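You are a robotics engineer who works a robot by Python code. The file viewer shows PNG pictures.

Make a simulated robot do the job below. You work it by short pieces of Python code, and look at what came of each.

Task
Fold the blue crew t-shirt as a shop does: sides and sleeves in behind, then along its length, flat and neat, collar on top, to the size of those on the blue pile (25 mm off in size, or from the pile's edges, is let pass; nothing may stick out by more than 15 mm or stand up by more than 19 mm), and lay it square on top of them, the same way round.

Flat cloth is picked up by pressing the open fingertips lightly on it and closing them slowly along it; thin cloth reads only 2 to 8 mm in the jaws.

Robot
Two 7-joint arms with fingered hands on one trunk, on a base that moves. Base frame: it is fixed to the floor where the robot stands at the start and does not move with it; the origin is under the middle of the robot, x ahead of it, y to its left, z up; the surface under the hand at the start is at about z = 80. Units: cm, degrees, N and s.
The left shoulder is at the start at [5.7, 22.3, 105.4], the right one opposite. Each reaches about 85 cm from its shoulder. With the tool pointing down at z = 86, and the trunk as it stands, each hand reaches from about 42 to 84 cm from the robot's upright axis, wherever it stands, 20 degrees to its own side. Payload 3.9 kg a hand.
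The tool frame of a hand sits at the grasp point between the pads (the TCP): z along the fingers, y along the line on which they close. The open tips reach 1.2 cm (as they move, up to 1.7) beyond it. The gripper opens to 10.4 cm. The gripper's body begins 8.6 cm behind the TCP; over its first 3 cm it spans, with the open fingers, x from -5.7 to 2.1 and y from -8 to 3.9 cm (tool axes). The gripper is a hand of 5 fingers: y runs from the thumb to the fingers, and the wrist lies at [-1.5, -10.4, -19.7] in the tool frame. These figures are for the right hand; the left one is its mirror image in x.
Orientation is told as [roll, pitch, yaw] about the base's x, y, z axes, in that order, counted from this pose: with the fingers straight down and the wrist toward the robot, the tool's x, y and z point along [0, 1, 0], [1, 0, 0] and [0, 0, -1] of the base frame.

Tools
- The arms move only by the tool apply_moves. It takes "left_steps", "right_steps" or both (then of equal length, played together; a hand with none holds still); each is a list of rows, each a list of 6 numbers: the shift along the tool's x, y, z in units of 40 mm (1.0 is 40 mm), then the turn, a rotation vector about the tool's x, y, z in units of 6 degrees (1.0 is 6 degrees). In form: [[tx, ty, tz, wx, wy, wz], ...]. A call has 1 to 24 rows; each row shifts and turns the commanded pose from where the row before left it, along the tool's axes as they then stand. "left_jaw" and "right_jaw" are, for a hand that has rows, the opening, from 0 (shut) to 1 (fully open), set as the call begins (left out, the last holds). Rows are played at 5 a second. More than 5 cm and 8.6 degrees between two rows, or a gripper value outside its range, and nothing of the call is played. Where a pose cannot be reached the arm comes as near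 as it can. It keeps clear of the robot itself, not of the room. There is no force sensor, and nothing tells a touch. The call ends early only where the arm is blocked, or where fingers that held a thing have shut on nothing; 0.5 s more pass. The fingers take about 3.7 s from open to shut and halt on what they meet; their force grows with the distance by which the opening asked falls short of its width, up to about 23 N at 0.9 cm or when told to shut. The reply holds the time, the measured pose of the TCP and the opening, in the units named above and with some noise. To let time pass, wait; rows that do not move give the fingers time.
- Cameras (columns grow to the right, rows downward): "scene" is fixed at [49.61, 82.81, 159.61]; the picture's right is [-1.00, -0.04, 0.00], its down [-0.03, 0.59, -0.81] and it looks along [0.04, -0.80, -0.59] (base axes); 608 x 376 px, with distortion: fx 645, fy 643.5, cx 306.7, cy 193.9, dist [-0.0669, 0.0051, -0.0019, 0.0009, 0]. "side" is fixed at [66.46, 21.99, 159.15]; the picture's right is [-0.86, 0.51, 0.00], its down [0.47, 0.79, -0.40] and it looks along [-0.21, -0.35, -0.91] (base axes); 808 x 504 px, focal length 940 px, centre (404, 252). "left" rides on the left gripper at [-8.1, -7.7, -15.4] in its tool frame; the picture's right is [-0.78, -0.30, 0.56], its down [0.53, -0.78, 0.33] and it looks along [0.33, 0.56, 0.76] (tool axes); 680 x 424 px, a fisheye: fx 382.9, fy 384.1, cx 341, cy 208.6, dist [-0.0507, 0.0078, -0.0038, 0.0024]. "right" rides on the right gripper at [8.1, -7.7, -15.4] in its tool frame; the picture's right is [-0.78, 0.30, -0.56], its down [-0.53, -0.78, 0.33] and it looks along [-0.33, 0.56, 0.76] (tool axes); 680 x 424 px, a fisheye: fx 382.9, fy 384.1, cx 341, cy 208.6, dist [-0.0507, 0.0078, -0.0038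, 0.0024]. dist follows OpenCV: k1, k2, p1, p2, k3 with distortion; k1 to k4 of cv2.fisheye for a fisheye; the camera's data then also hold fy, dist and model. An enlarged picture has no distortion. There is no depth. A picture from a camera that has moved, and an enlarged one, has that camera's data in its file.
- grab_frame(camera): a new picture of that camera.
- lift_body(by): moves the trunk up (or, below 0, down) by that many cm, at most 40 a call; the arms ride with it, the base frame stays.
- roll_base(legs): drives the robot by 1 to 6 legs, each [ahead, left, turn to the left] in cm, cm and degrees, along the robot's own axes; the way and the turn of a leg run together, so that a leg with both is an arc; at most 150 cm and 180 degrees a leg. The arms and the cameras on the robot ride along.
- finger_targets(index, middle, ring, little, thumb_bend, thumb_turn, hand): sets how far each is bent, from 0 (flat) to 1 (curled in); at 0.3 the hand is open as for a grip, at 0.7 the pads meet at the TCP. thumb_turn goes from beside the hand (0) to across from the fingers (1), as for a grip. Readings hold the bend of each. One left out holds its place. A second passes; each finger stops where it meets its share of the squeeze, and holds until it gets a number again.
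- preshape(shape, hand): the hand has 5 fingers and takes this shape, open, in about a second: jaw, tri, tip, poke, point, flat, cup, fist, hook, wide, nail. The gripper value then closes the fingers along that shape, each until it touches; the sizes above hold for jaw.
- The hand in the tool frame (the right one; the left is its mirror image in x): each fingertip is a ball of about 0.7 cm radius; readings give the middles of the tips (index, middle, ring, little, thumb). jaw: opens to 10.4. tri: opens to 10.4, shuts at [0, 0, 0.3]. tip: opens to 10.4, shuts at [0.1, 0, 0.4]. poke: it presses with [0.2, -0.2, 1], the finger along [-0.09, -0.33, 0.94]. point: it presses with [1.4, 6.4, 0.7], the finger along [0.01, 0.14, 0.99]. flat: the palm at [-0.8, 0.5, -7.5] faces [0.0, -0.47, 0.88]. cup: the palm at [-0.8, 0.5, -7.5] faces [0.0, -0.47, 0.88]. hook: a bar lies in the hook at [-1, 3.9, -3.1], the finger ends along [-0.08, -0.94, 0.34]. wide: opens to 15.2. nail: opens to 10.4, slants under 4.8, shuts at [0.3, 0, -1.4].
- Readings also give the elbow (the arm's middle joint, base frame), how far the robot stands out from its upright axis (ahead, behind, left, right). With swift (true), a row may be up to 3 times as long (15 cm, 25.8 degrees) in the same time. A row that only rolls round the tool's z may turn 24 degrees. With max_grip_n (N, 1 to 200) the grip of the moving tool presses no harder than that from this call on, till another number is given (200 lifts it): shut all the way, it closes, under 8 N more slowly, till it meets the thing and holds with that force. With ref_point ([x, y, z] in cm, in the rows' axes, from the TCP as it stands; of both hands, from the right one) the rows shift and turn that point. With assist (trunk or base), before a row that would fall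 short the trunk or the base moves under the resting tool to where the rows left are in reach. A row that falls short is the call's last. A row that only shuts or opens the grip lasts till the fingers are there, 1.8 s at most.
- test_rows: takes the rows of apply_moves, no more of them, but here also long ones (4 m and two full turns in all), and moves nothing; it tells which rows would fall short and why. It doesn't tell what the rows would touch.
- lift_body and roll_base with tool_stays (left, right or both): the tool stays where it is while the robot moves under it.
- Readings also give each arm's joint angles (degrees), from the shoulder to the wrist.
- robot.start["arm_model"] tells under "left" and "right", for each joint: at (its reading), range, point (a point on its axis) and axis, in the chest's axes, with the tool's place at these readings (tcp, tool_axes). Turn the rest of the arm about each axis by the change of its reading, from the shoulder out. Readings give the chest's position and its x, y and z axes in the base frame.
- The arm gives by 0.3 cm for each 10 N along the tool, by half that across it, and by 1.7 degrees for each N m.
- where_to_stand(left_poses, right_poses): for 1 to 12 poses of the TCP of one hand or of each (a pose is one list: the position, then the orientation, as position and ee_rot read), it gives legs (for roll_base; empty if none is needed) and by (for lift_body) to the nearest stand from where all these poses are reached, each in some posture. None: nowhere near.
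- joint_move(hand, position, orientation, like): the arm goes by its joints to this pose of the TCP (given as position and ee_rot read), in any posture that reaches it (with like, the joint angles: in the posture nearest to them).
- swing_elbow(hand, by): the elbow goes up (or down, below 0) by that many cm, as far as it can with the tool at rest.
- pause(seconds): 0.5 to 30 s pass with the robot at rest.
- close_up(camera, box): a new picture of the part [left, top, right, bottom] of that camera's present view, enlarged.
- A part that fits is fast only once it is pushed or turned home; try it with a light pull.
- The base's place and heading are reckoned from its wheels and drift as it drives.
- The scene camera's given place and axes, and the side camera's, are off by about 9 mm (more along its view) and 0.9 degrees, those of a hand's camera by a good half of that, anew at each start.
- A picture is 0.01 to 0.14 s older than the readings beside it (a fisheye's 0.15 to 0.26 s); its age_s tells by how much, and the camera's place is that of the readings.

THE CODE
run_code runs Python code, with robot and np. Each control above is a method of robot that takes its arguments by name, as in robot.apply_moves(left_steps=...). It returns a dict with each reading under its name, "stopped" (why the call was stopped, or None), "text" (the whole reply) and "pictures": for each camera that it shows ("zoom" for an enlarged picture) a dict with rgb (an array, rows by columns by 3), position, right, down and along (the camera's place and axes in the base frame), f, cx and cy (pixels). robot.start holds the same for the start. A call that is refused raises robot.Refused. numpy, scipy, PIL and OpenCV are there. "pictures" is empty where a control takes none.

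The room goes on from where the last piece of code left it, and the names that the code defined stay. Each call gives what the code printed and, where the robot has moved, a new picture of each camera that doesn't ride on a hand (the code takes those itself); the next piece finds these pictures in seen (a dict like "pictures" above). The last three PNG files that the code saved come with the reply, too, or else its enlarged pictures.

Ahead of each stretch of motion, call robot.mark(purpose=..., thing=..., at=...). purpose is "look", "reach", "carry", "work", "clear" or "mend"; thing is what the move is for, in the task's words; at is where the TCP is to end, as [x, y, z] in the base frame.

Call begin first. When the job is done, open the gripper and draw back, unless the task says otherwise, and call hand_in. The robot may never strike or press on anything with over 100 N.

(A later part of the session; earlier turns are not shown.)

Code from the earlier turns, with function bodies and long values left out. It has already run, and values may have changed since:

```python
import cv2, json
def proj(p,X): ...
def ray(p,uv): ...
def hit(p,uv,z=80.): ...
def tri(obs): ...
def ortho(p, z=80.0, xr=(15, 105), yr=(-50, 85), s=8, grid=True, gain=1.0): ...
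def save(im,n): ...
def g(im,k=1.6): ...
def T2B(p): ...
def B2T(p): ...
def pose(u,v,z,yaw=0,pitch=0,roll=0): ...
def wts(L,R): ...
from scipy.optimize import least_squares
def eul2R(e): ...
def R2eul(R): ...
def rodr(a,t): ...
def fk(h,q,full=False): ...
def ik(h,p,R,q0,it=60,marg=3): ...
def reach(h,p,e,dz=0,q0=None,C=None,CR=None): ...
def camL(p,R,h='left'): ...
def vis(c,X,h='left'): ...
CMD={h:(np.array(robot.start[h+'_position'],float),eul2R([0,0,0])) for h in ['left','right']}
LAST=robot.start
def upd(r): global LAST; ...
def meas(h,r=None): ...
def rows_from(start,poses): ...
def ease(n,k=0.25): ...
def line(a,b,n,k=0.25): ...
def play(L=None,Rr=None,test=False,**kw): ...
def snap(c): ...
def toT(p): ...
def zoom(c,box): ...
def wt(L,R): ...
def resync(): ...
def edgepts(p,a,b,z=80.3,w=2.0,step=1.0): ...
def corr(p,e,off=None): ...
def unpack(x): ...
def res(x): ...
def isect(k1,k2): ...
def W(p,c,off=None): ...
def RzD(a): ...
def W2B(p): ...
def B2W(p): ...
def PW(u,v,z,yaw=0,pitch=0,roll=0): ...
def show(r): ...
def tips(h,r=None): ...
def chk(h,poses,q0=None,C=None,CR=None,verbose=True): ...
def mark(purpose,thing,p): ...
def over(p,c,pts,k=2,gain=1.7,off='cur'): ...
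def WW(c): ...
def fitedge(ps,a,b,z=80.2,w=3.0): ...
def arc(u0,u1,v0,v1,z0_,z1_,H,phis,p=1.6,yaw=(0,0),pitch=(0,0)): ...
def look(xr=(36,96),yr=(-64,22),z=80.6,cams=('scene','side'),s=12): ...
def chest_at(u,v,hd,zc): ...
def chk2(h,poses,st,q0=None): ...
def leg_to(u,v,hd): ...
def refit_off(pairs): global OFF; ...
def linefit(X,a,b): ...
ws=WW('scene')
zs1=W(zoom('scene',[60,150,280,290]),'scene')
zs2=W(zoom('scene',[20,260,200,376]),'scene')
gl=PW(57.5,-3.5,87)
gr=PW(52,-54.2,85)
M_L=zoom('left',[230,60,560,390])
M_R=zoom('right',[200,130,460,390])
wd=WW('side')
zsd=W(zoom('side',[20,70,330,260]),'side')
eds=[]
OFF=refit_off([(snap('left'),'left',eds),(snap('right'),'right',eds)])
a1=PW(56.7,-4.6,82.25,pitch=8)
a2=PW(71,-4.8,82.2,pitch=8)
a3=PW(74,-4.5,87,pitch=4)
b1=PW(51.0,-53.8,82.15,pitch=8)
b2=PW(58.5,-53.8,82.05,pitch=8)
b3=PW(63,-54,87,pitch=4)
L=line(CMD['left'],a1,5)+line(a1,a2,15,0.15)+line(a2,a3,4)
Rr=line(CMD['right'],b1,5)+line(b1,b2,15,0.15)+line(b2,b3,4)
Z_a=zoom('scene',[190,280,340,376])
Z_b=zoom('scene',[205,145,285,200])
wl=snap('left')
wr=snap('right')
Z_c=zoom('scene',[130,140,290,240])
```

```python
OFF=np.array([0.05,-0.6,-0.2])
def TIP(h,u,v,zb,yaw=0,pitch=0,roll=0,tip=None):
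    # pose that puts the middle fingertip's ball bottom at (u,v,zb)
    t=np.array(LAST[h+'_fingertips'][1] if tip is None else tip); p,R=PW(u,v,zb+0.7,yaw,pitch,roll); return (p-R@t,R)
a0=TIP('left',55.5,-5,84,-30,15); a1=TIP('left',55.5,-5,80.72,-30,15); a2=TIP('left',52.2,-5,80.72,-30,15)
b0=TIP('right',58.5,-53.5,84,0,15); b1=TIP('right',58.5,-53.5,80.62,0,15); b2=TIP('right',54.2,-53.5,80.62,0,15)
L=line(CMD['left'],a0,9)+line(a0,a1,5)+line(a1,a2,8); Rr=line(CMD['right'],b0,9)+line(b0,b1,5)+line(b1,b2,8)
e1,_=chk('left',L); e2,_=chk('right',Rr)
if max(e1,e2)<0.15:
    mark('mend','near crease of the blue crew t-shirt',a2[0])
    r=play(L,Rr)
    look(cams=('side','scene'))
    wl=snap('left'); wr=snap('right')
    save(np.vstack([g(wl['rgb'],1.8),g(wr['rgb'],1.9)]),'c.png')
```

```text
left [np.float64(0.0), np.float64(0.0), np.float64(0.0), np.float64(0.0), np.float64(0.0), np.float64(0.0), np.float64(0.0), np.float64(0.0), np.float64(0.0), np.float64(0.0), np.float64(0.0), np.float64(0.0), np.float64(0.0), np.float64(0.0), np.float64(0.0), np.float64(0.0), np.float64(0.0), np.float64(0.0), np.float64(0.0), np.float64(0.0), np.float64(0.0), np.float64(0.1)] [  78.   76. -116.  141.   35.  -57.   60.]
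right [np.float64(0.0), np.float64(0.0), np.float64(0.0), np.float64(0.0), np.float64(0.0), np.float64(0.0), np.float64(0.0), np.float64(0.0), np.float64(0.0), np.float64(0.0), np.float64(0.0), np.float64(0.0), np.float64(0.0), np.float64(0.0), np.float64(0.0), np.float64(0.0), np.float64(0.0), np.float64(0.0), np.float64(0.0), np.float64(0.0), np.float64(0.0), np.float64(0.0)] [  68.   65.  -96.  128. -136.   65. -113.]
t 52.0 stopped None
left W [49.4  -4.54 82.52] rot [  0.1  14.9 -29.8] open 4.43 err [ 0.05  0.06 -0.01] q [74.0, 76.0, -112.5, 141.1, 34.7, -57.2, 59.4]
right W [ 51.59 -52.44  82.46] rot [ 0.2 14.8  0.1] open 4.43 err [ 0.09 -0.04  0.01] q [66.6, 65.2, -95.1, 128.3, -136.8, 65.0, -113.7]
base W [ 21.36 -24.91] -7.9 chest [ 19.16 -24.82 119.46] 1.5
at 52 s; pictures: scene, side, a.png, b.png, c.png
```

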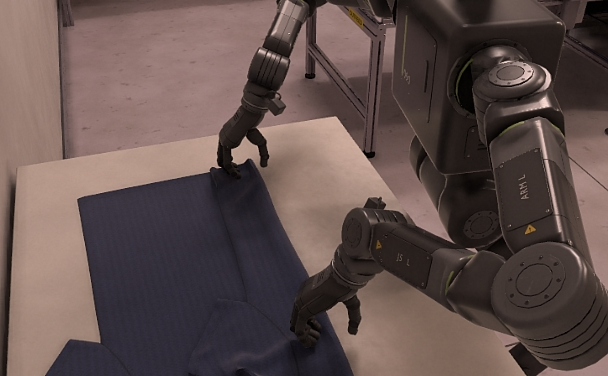

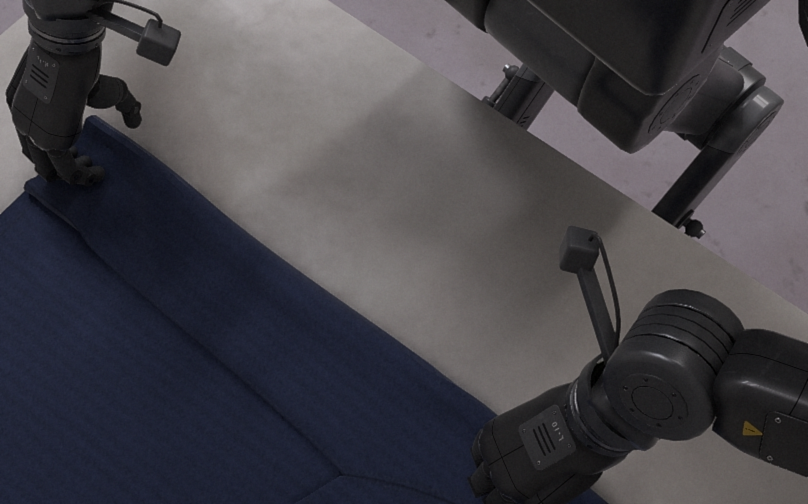

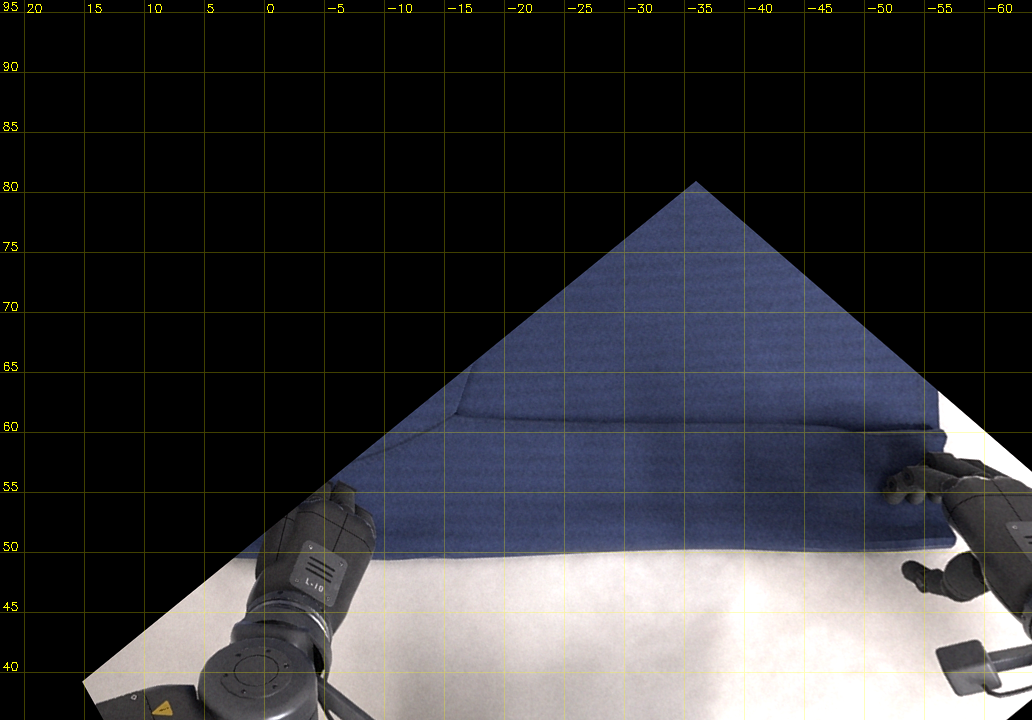

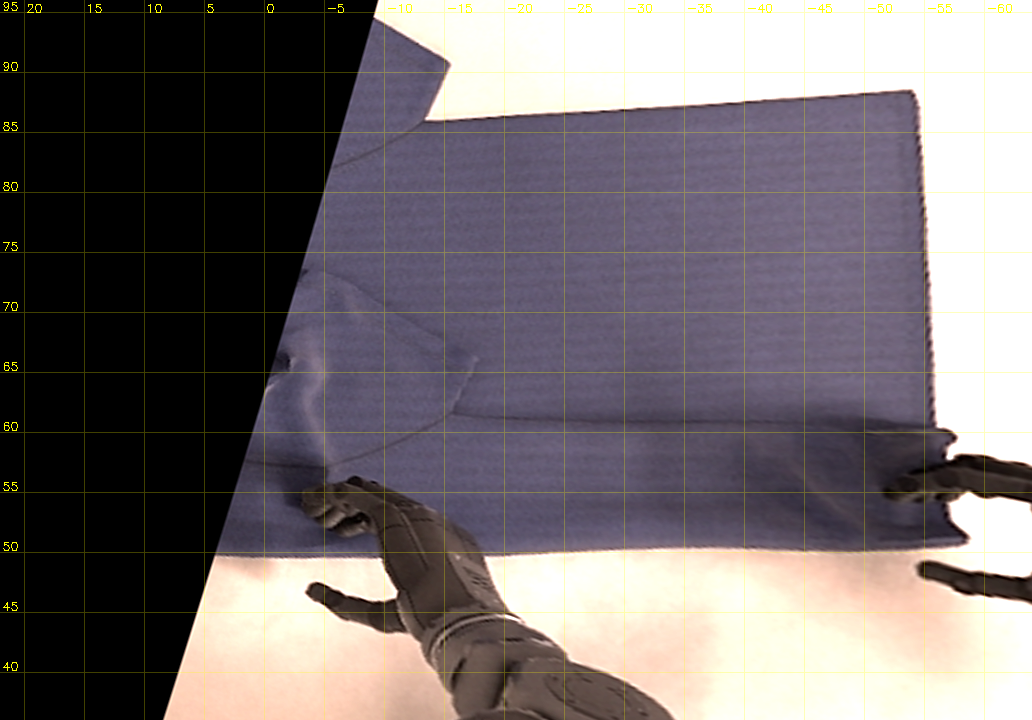

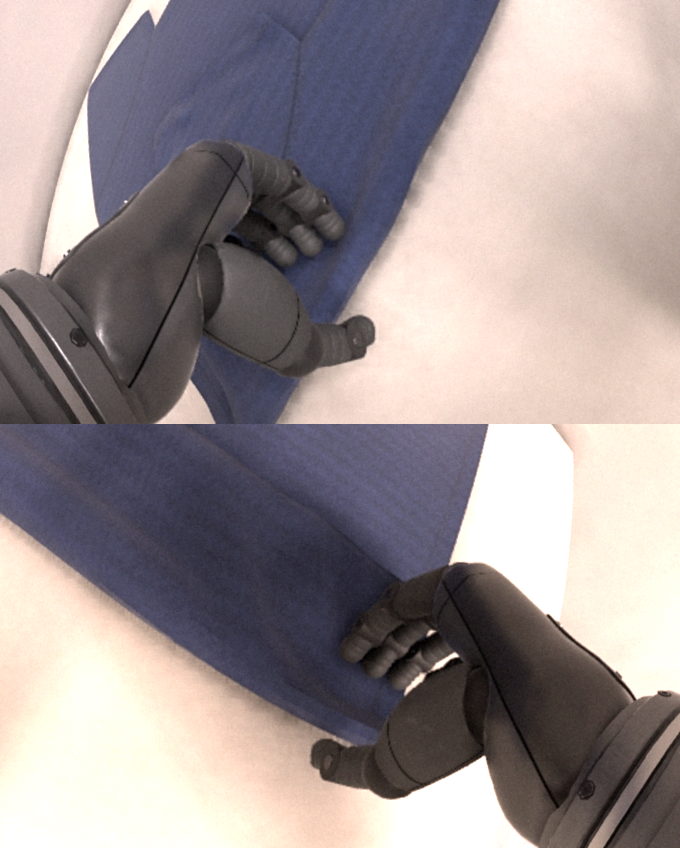

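```python
a00=TIP('left',53.5,-6,82.6,-30,15); a0=TIP('left',56.5,-8,82.3,-30,15); a1=TIP('left',56.7,-8,80.5,-30,15); a2=TIP('left',53.2,-8,80.5,-30,15)
L=line(CMD['left'],a00,3)+line(a00,a0,3)+line(a0,a1,4)+line(a1,a2,8)
b0=TIP('right',55,-53.5,84,0,15); b1=PW(70,-52.5,88,0,0)
Rr=line(CMD['right'],b0,4)+line(b0,b1,14)
e1,_=chk('left',L,verbose=False); e2,_=chk('right',Rr,verbose=False); print(e1,e2)
if max(e1,e2)<0.15:
    mark('mend','near crease of the blue crew t-shirt',a2[0])
    r=play(L,Rr)
    look(cams=('side','scene'))
    wl=snap('left'); wr=snap('right')
    save(np.vstack([g(wl['rgb'],1.8),g(wr['rgb'],1.9)]),'c.png')
```

```text
0.0 0.0
t 56.9 stopped None
left W [50.44 -7.53 82.33] rot [  0.1  14.9 -29.8] open 4.22 err [0.09 0.06 0.02] q [76.0, 68.1, -113.6, 139.6, 34.7, -60.4, 65.3]
right W [ 70.06 -52.57  87.98] rot [0.1 0.1 0.1] open 4.43 err [ 0.07 -0.07 -0.02] q [74.7, 51.3, -89.2, 104.7, -134.3, 57.5, -122.0]
base W [ 21.36 -24.91] -7.9 chest [ 19.25 -24.84 119.45] 1.5
at 57 s; pictures: scene, side, a.png, b.png, c.png
```

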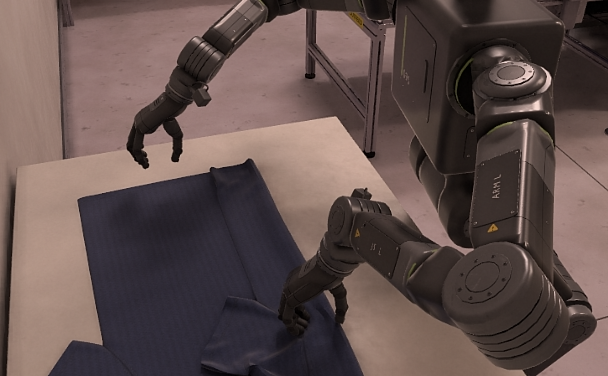

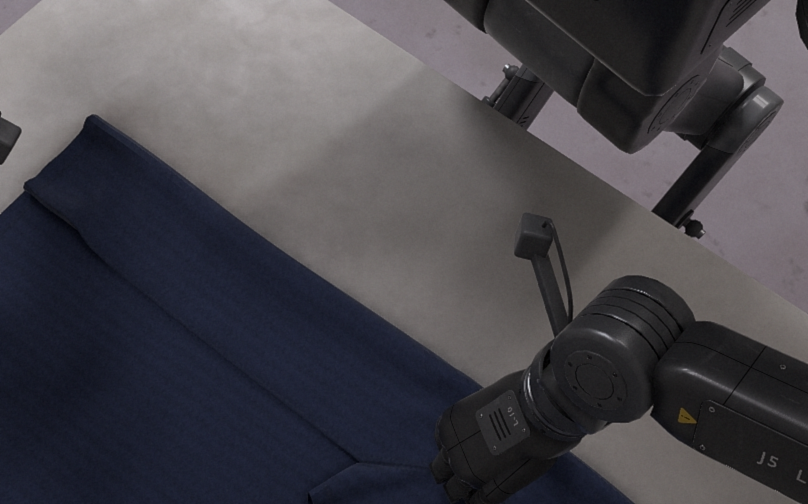

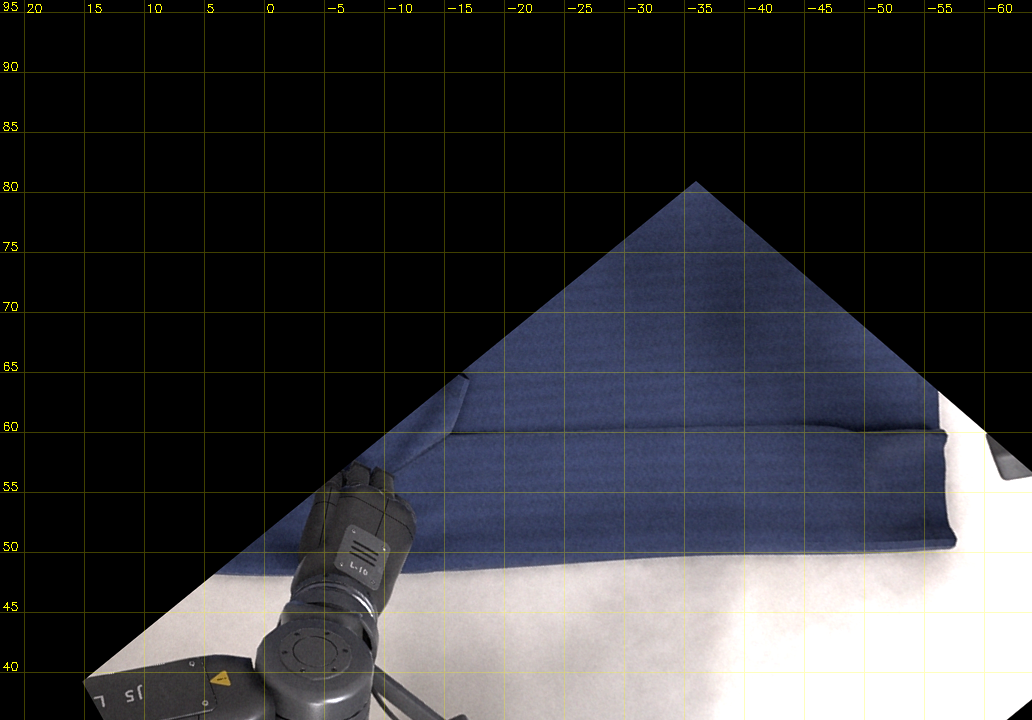

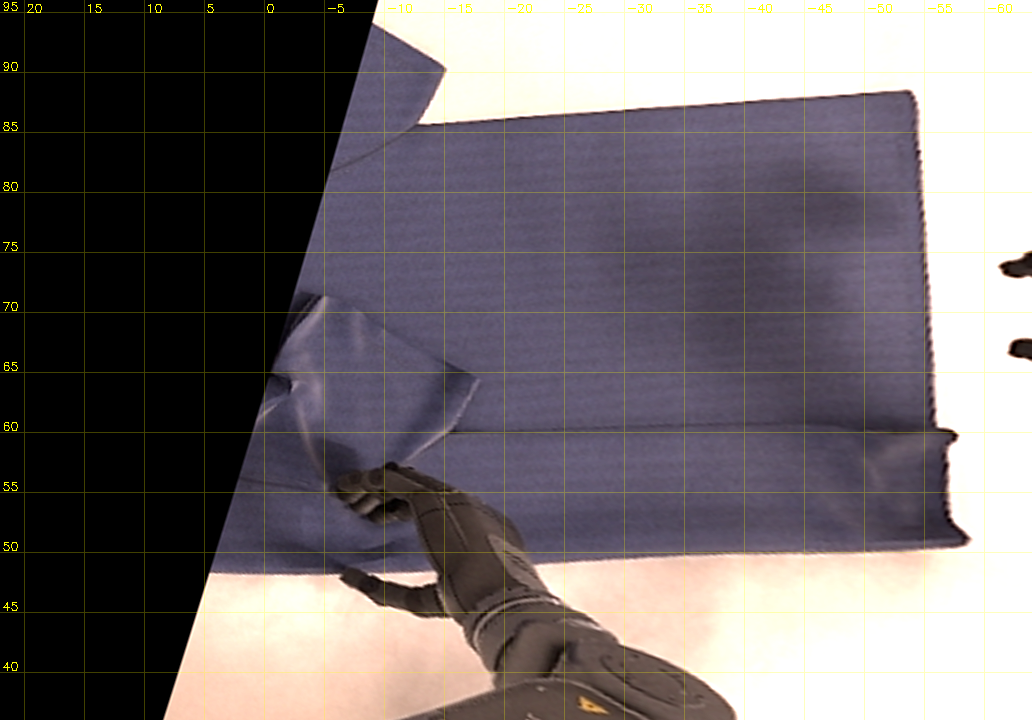

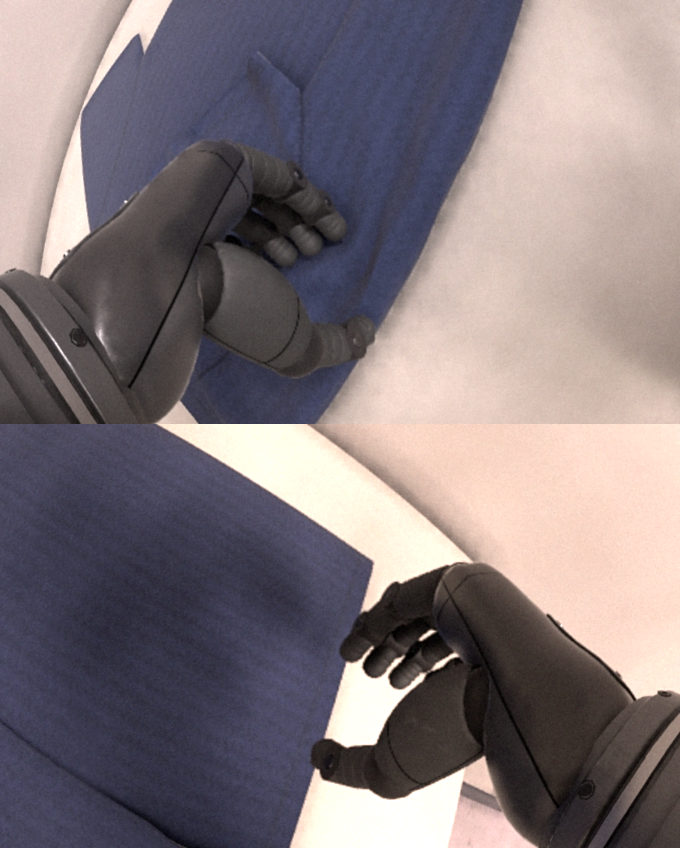

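```python
a0=(CMD['left'][0]+[0,0,3.0],CMD['left'][1]); a1=PW(65,6,96,0,5)
L=line(CMD['left'],a0,3)+line(a0,a1,9)
e1,_=chk('left',L,verbose=False); print(e1)
mark('reach','far sleeve of the blue crew t-shirt',PW(95,-2,84)[0])
r=play(L,None,left_jaw=0.25)
wl=WW('left')
save(cv2.resize(g(wl['rgb'],1.8),None,fx=2,fy=2,interpolation=cv2.INTER_CUBIC),'a.png')
save(ortho(wl,z=80.4,xr=(40,104),yr=(-35,30),s=14,gain=1.9),'b.png')
```

```text
0.6
t 59.9 stopped None
left W [65.08  6.11 96.02] rot [-0.2  5.2 -0.1] open 2.73 err [0.08 0.11 0.02] q [91.9, 86.5, -96.0, 126.0, 61.4, -64.8, 54.0]
right W [ 70.07 -52.52  88.03] rot [0.1 0.1 0.2] open 4.43 err [ 0.07 -0.02  0.03] q [74.7, 51.3, -89.2, 104.7, -134.3, 57.6, -122.0]
base W [ 21.36 -24.91] -7.9 chest [ 19.25 -24.78 119.45] 1.5
at 60 s; pictures: scene, side, a.png, b.png
```

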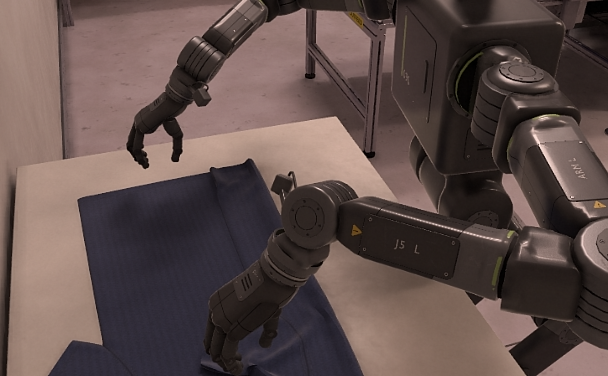

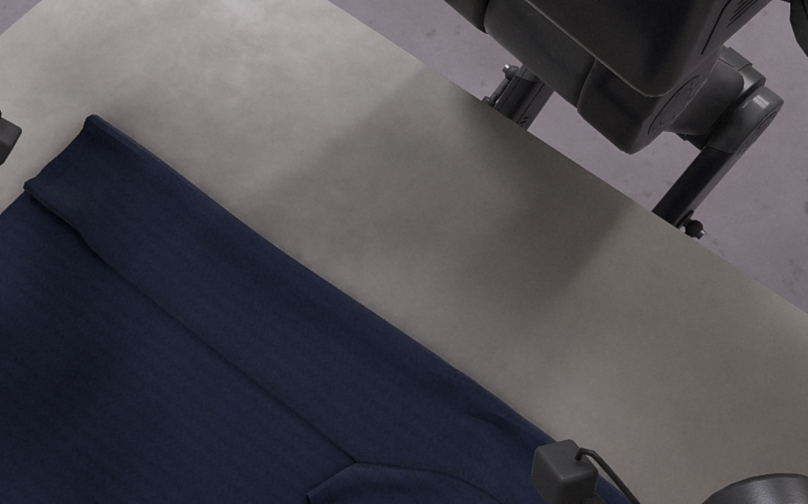

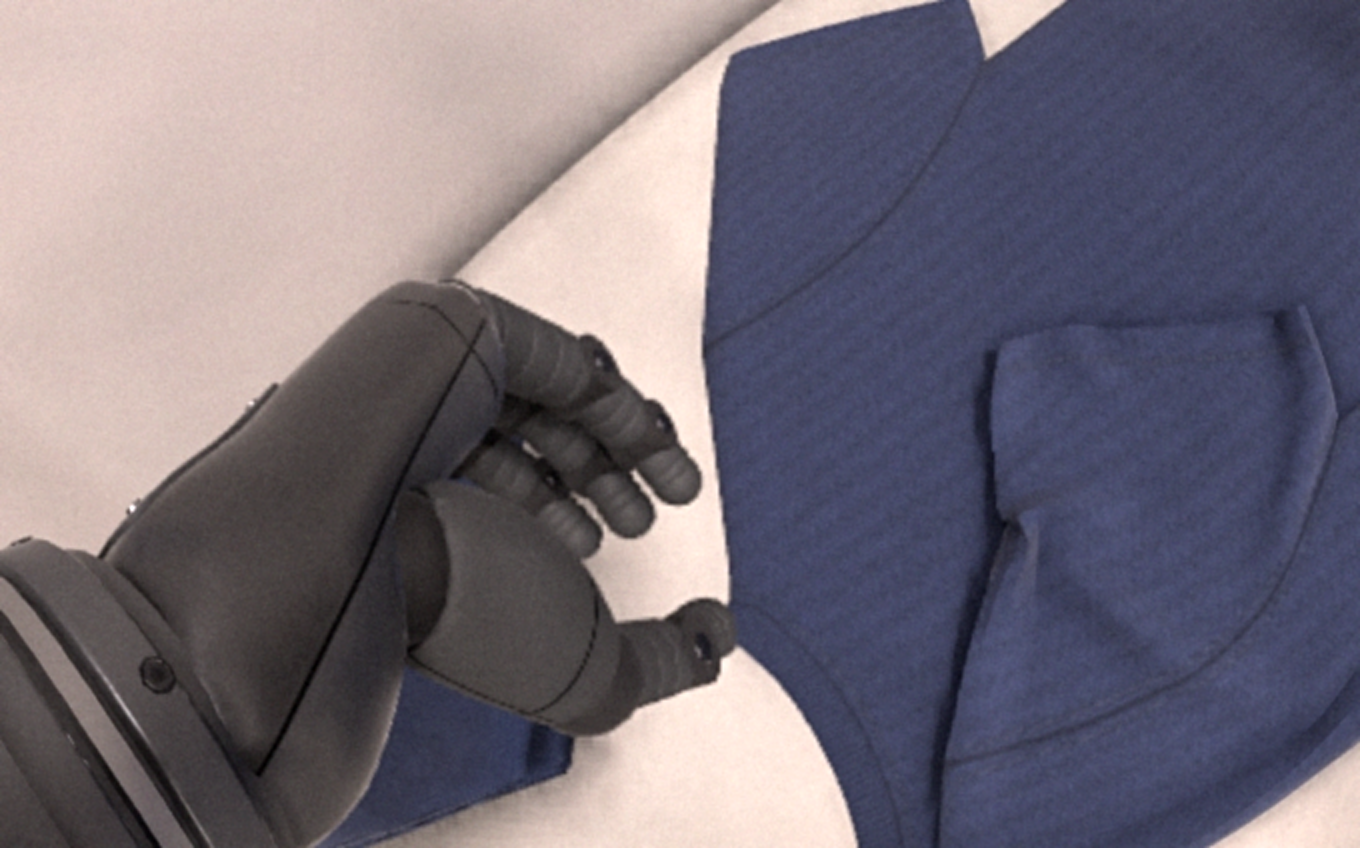

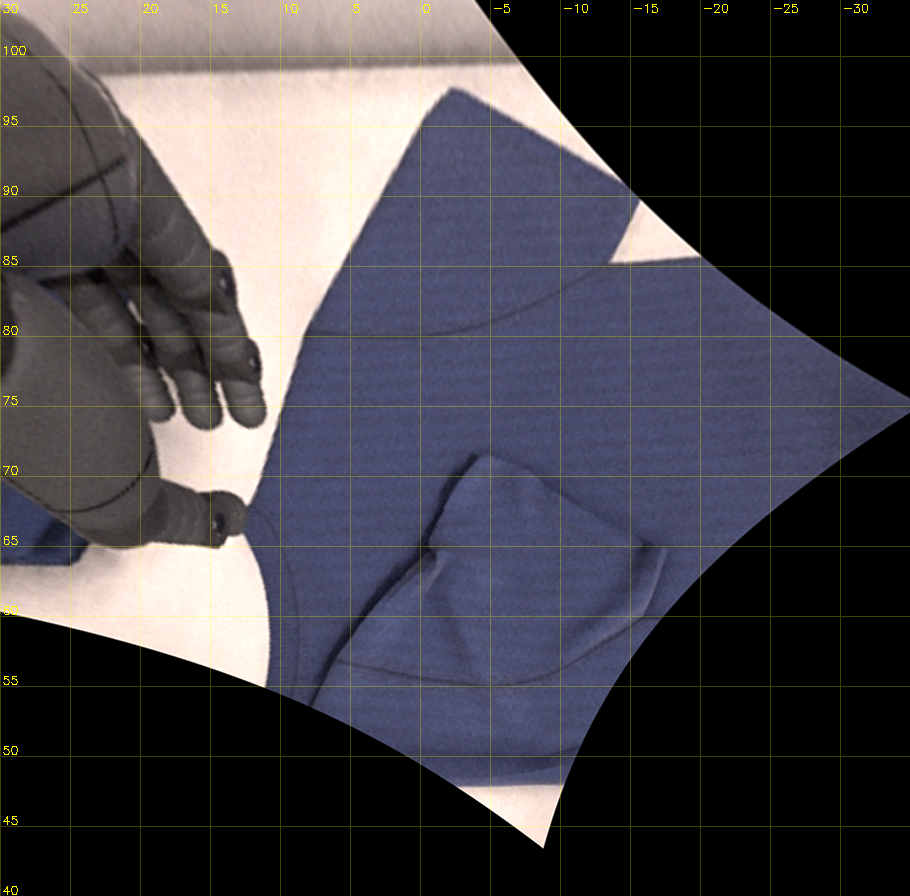

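```python
gl=PW(94.8,-3.0,83.5,4); gr=PW(85.9,-52.2,83.5,3.3)
L=line(CMD['left'],gl,12); Rr=line(CMD['right'],gr,12)
print(chk('left',L+[PW(94.8,-3,81,4)],verbose=False),chk('right',Rr,verbose=False))
mark('reach','far sleeve and far hem corner of the blue crew t-shirt',gl[0])
r=play(L,Rr,right_jaw=0.27)
for h in ['left','right']: print(tips(h)[[0,1,2,4]])
wl=WW('left'); wr=WW('right')
def drawtips(im,h,xr,yr,s):
    for t in tips(h)[[0,1,2,4]]: cv2.circle(im,(int((yr[1]-t[1])*s),int((xr[1]-t[0])*s)),int(.7*s),(255,0,0),1)
    return im
save(drawtips(ortho(wl,z=80.15,xr=(76,104),yr=(-22,10),s=28,gain=1.7),'left',(76,104),(-22,10),28),'a.png')
save(drawtips(ortho(wr,z=80.15,xr=(70,98),yr=(-62,-30),s=28,gain=1.7),'right',(70,98),(-62,-30),28),'b.png')
```

```text
(np.float64(0.0), array([ 75.21,  25.56, -95.81,  36.06,  69.38, -37.98,  36.41])) (np.float64(0.0), array([  74.67,   24.47,  -88.49,   52.58, -115.02,   41.91, -153.43]))
t 63.5 stopped None
left W [94.9  -2.94 83.43] rot [-0.3 -0.1  4.1] open 2.73 err [ 0.1   0.06 -0.07] q [78.7, 29.2, -97.7, 43.2, 68.4, -40.5, 40.3]
right W [ 86.03 -52.21  83.55] rot [0.  0.  3.3] open 2.88 err [ 0.13 -0.01  0.05] q [75.5, 25.3, -89.6, 54.2, -115.1, 41.9, -152.1]
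base W [ 21.36 -24.91] -7.9 chest [ 19.52 -24.85 119.37] 1.7
[[96.89 -3.43 83.01]
 [96.83 -1.75 82.99]
 [96.83 -0.11 83.31]
 [92.98 -3.09 83.08]]
[[ 88.08 -51.41  83.13]
 [ 88.19 -53.17  83.13]
 [ 88.38 -54.75  83.59]
 [ 83.86 -52.33  83.18]]
at 64 s; pictures: scene, side, a.png, b.png
```

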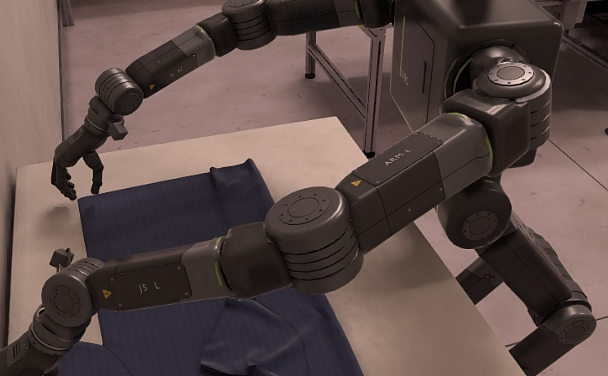

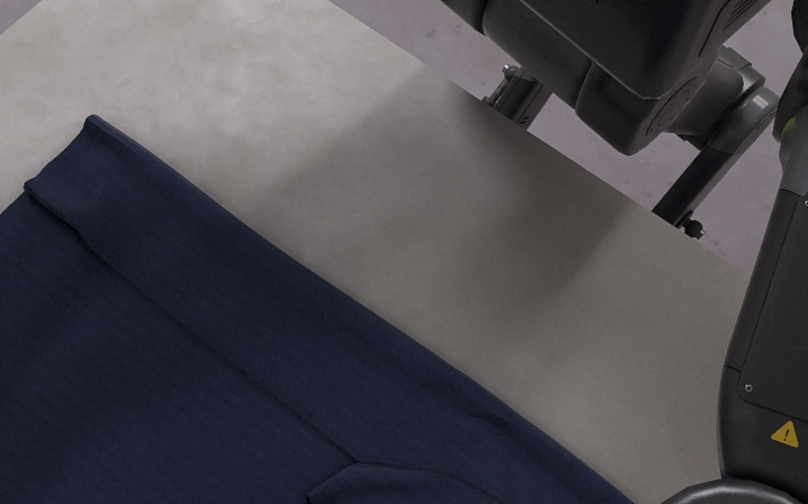

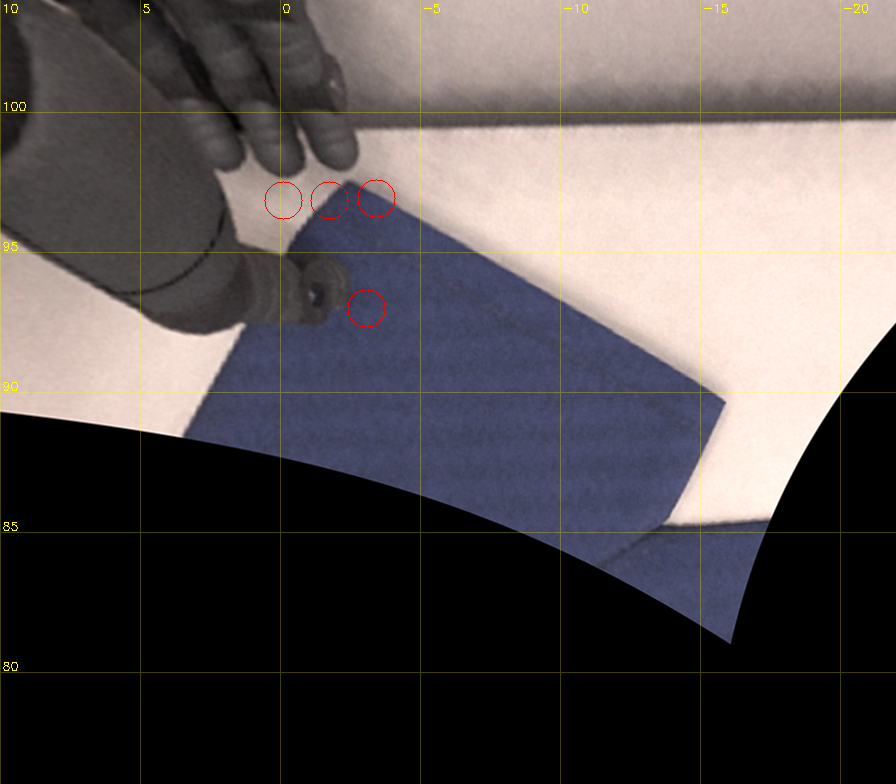

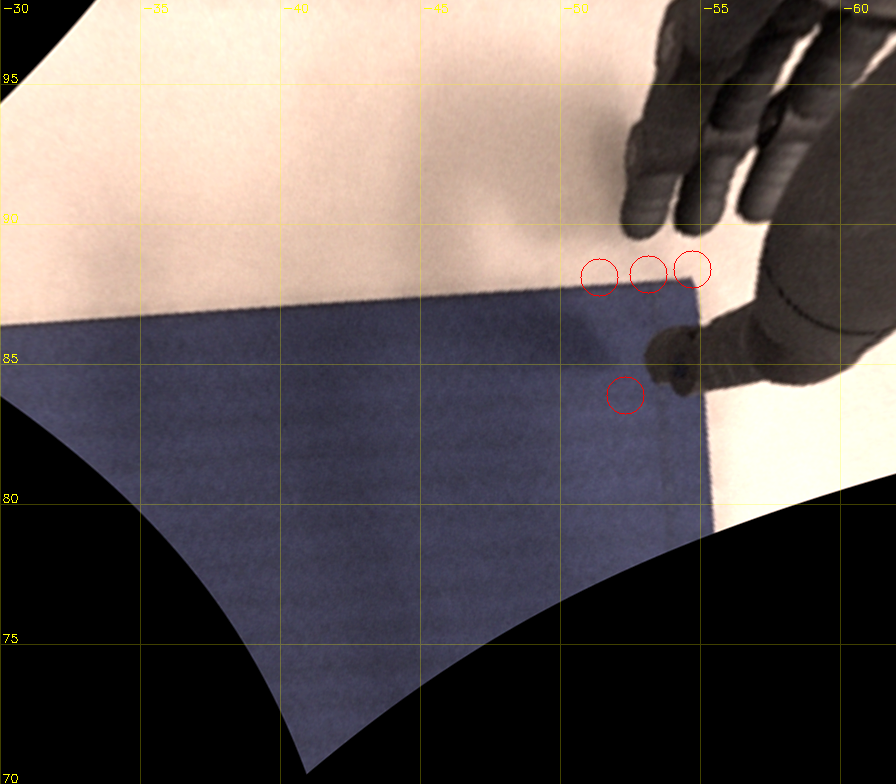

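```python
gl=PW(94.2,-3.3,81.0,4); gr=PW(85.3,-52.4,81.0,3.3)
r=play(line(CMD['left'],gl,5),line(CMD['right'],gr,5))
mark('work','pinch the far sleeve and hem corner',gl[0])
r=play([CMD['left']]*5,[CMD['right']]*5,left_jaw=0.0,right_jaw=0.0)
for h in ['left','right']: print(r[h+'_fingertips'],r[h+'_bend'])
Zl=zoom('left',[270,160,490,380]); Zr=zoom('right',[200,160,420,380])
save(np.hstack([g(Zl['rgb'],1.8),g(Zr['rgb'],2)]),'a.png')
look(cams=('scene',),xr=(40,100)) if False else None
save(ortho(WW('scene'),z=80.4,xr=(40,100),yr=(-64,22),s=12,gain=2),'b.png'); save(ortho(WW('side'),z=80.6,xr=(40,100),yr=(-64,22),s=12,gain=2),'c.png')
```

```text
t 65.0 stopped None
left W [94.35 -3.3  81.19] rot [-0.3 -0.3  4. ] open 2.76 err [ 0.15 -0.    0.19] q [77.2, 28.1, -100.5, 42.1, 68.6, -37.4, 42.5]
right W [ 85.43 -52.42  81.23] rot [ 0.1 -0.1  3.3] open 2.91 err [ 0.13 -0.02  0.23] q [73.2, 25.0, -90.1, 53.0, -116.0, 39.3, -151.8]
base W [ 21.36 -24.91] -7.9 chest [ 19.39 -24.84 119.42] 1.6
t 67.8 stopped None
left W [94.32 -3.32 81.19] rot [-0.4 -0.2  4.1] open 0.0 err [ 0.12 -0.02  0.19] q [77.2, 28.0, -100.5, 41.9, 68.7, -37.5, 42.3]
right W [ 85.43 -52.37  81.27] rot [ 0.1 -0.2  3.4] open 0.0 err [0.13 0.03 0.27] q [73.2, 25.0, -90.0, 53.0, -116.0, 39.3, -151.8]
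base W [ 21.36 -24.91] -7.9 chest [ 19.35 -24.84 119.41] 1.6
[[-0.48, 0.27, 0.41], [1.11, 0.3, 0.43], [2.76, 0.02, 0.02], [4.25, 0.26, -1.23], [0.29, -0.01, 0.15]] [0.7, 0.71, 0.72, 0.72, 0.7, 1.0]
[[0.59, 0.44, 0.51], [-1.32, -0.08, 0.36], [-2.75, -0.14, 0.03], [-4.26, 0.13, -1.21], [0.03, -0.07, 0.21]] [0.68, 0.72, 0.72, 0.72, 0.7, 1.0]
at 68 s; pictures: scene, side, a.png, b.png, c.png
```

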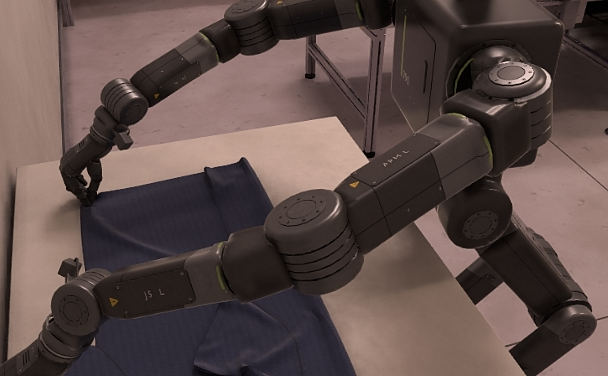

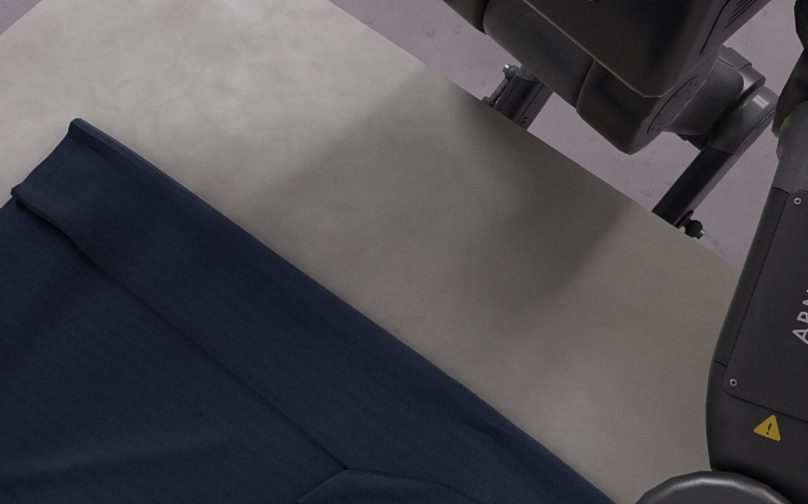

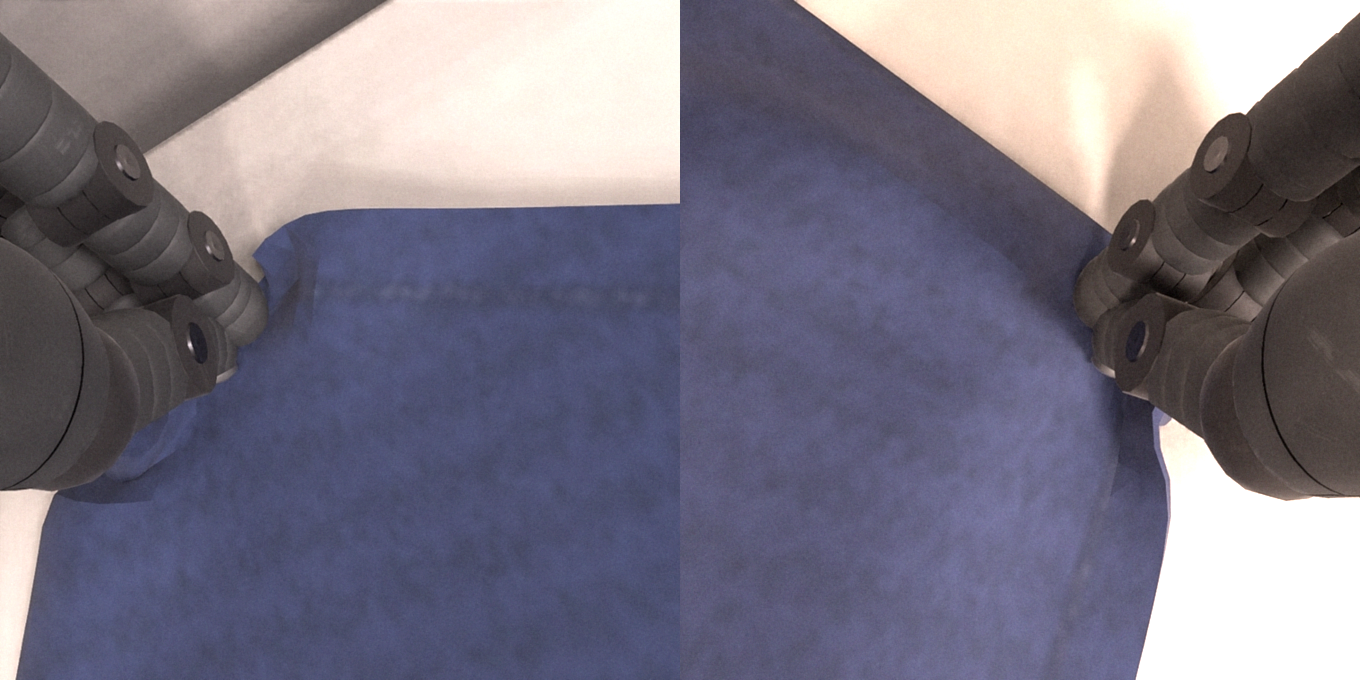

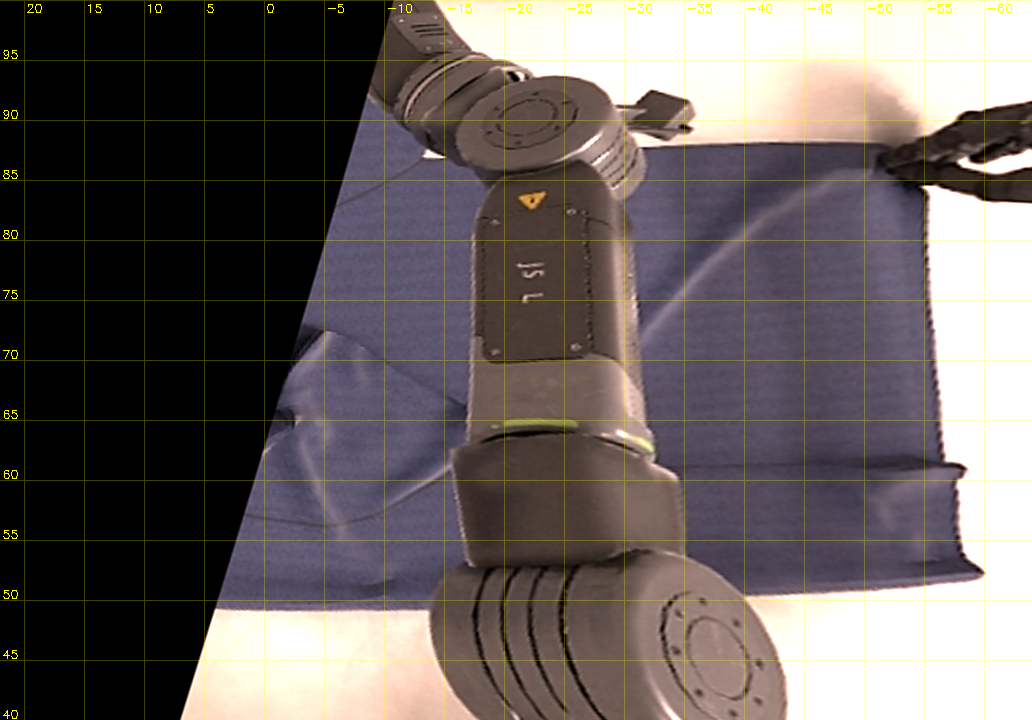

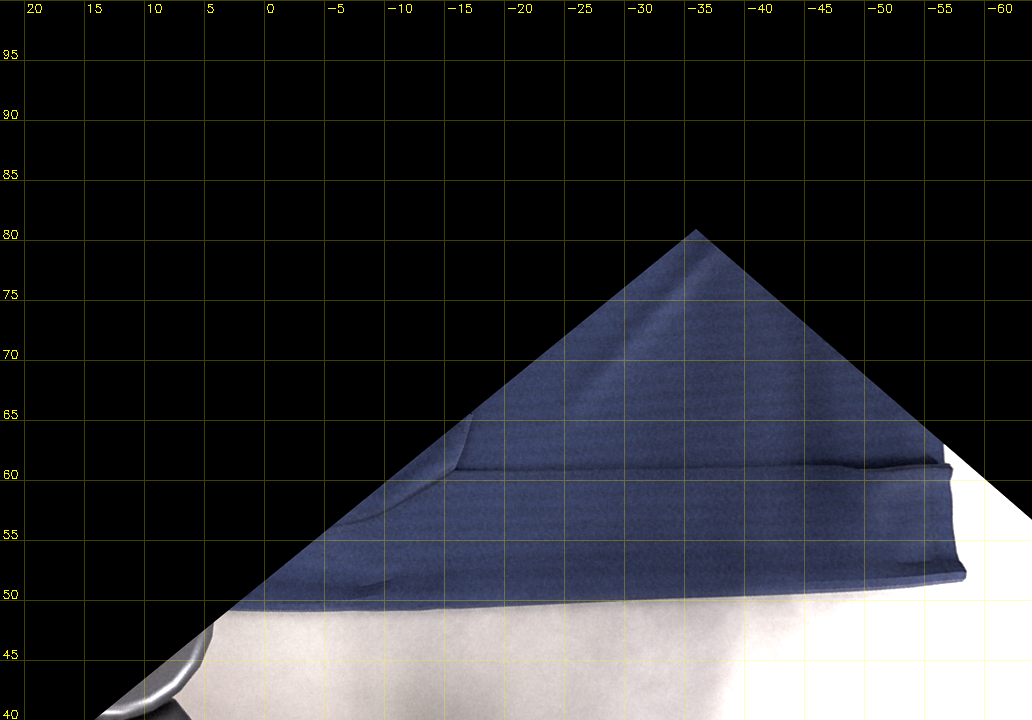

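```python
def farL(ph): return arc(94.2,62.0,-3.3,-4.5,81.3,82.8,96.0,ph,yaw=(4,-8))
def farR(ph): return arc(85.3,74.3,-52.4,-52.9,81.3,82.4,86.3,ph,yaw=(3.3,2))
print(chk('left',farL(np.linspace(0,np.pi,20)),verbose=False),chk('right',farR(np.linspace(0,np.pi,20)),verbose=False))
ph=ease(7)*np.pi*0.25
mark('work','fold the far side and sleeve in',PW(62,-4.5,82.8)[0])
r=play(farL(ph),farR(ph))
for h in ['left','right']: print(r[h+'_fingertips'],r[h+'_bend'])
wl=snap('left'); wr=snap('right')
save(np.vstack([g(wl['rgb'],1.8),g(wr['rgb'],1.9)]),'c.png')
```

```text
(np.float64(0.0), array([  77.49,   68.59, -112.46,  129.06,   21.07,  -58.06,   86.78])) (np.float64(0.0), array([  71.74,   44.06,  -92.13,   89.33, -134.39,   47.51, -126.98]))
t 69.7 stopped None
left W [88.57 -3.39 90.56] rot [ 0.  -0.2  1.1] open 0.0 err [ 0.03  0.12 -0.05] q [88.8, 44.4, -102.0, 75.2, 61.3, -49.9, 54.2]
right W [ 83.5  -52.57  84.39] rot [0.  0.  3.3] open 0.0 err [ 0.14 -0.09  0.01] q [76.0, 31.0, -90.4, 64.9, -119.2, 44.0, -145.5]
base W [ 21.36 -24.91] -7.9 chest [ 19.48 -24.83 119.33] 1.7
[[-0.75, 0.03, 0.44], [1.23, 0.42, 0.36], [2.84, 0.41, 0.06], [4.27, 0.66, -1.12], [0.34, -0.52, 0.22]] [0.7, 0.71, 0.71, 0.71, 0.71, 1.0]
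[[0.59, 0.44, 0.51], [-1.32, -0.08, 0.36], [-2.75, -0.14, 0.03], [-4.26, 0.13, -1.21], [0.03, -0.07, 0.21]] [0.68, 0.72, 0.72, 0.72, 0.7, 1.0]
at 70 s; pictures: scene, side, c.png
```

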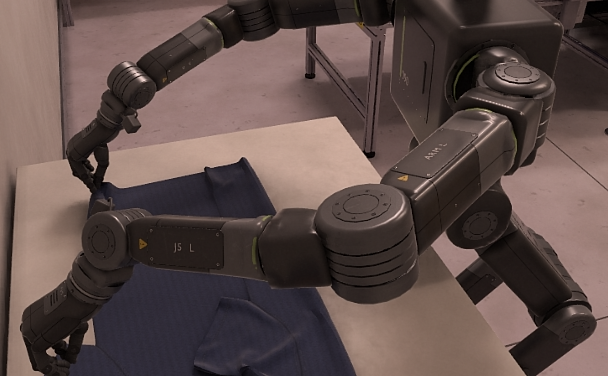

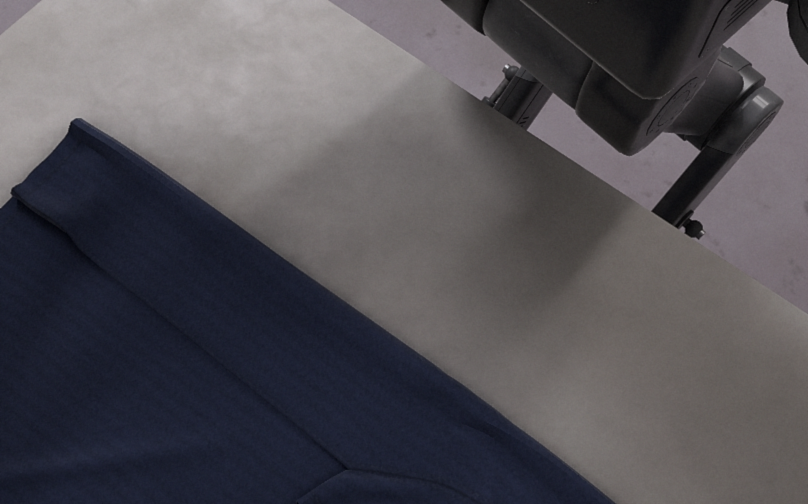

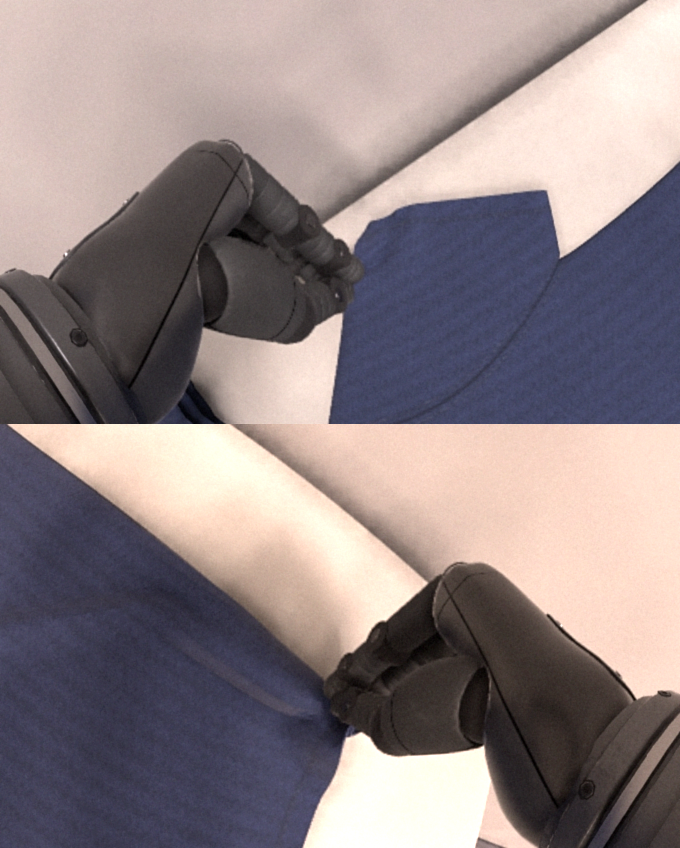

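```python
wl=WW('left'); Zl=zoom('left',[320,130,570,380])
save(ortho(wl,z=80.15,xr=(76,104),yr=(-22,10),s=28,gain=1.7),'a.png'); save(g(Zl['rgb'],1.9),'b.png')
Zr=zoom('right',[200,160,420,380]); save(g(Zr['rgb'],2),'c.png')
```

```text
at 70 s; pictures: a.png, b.png, c.png
```

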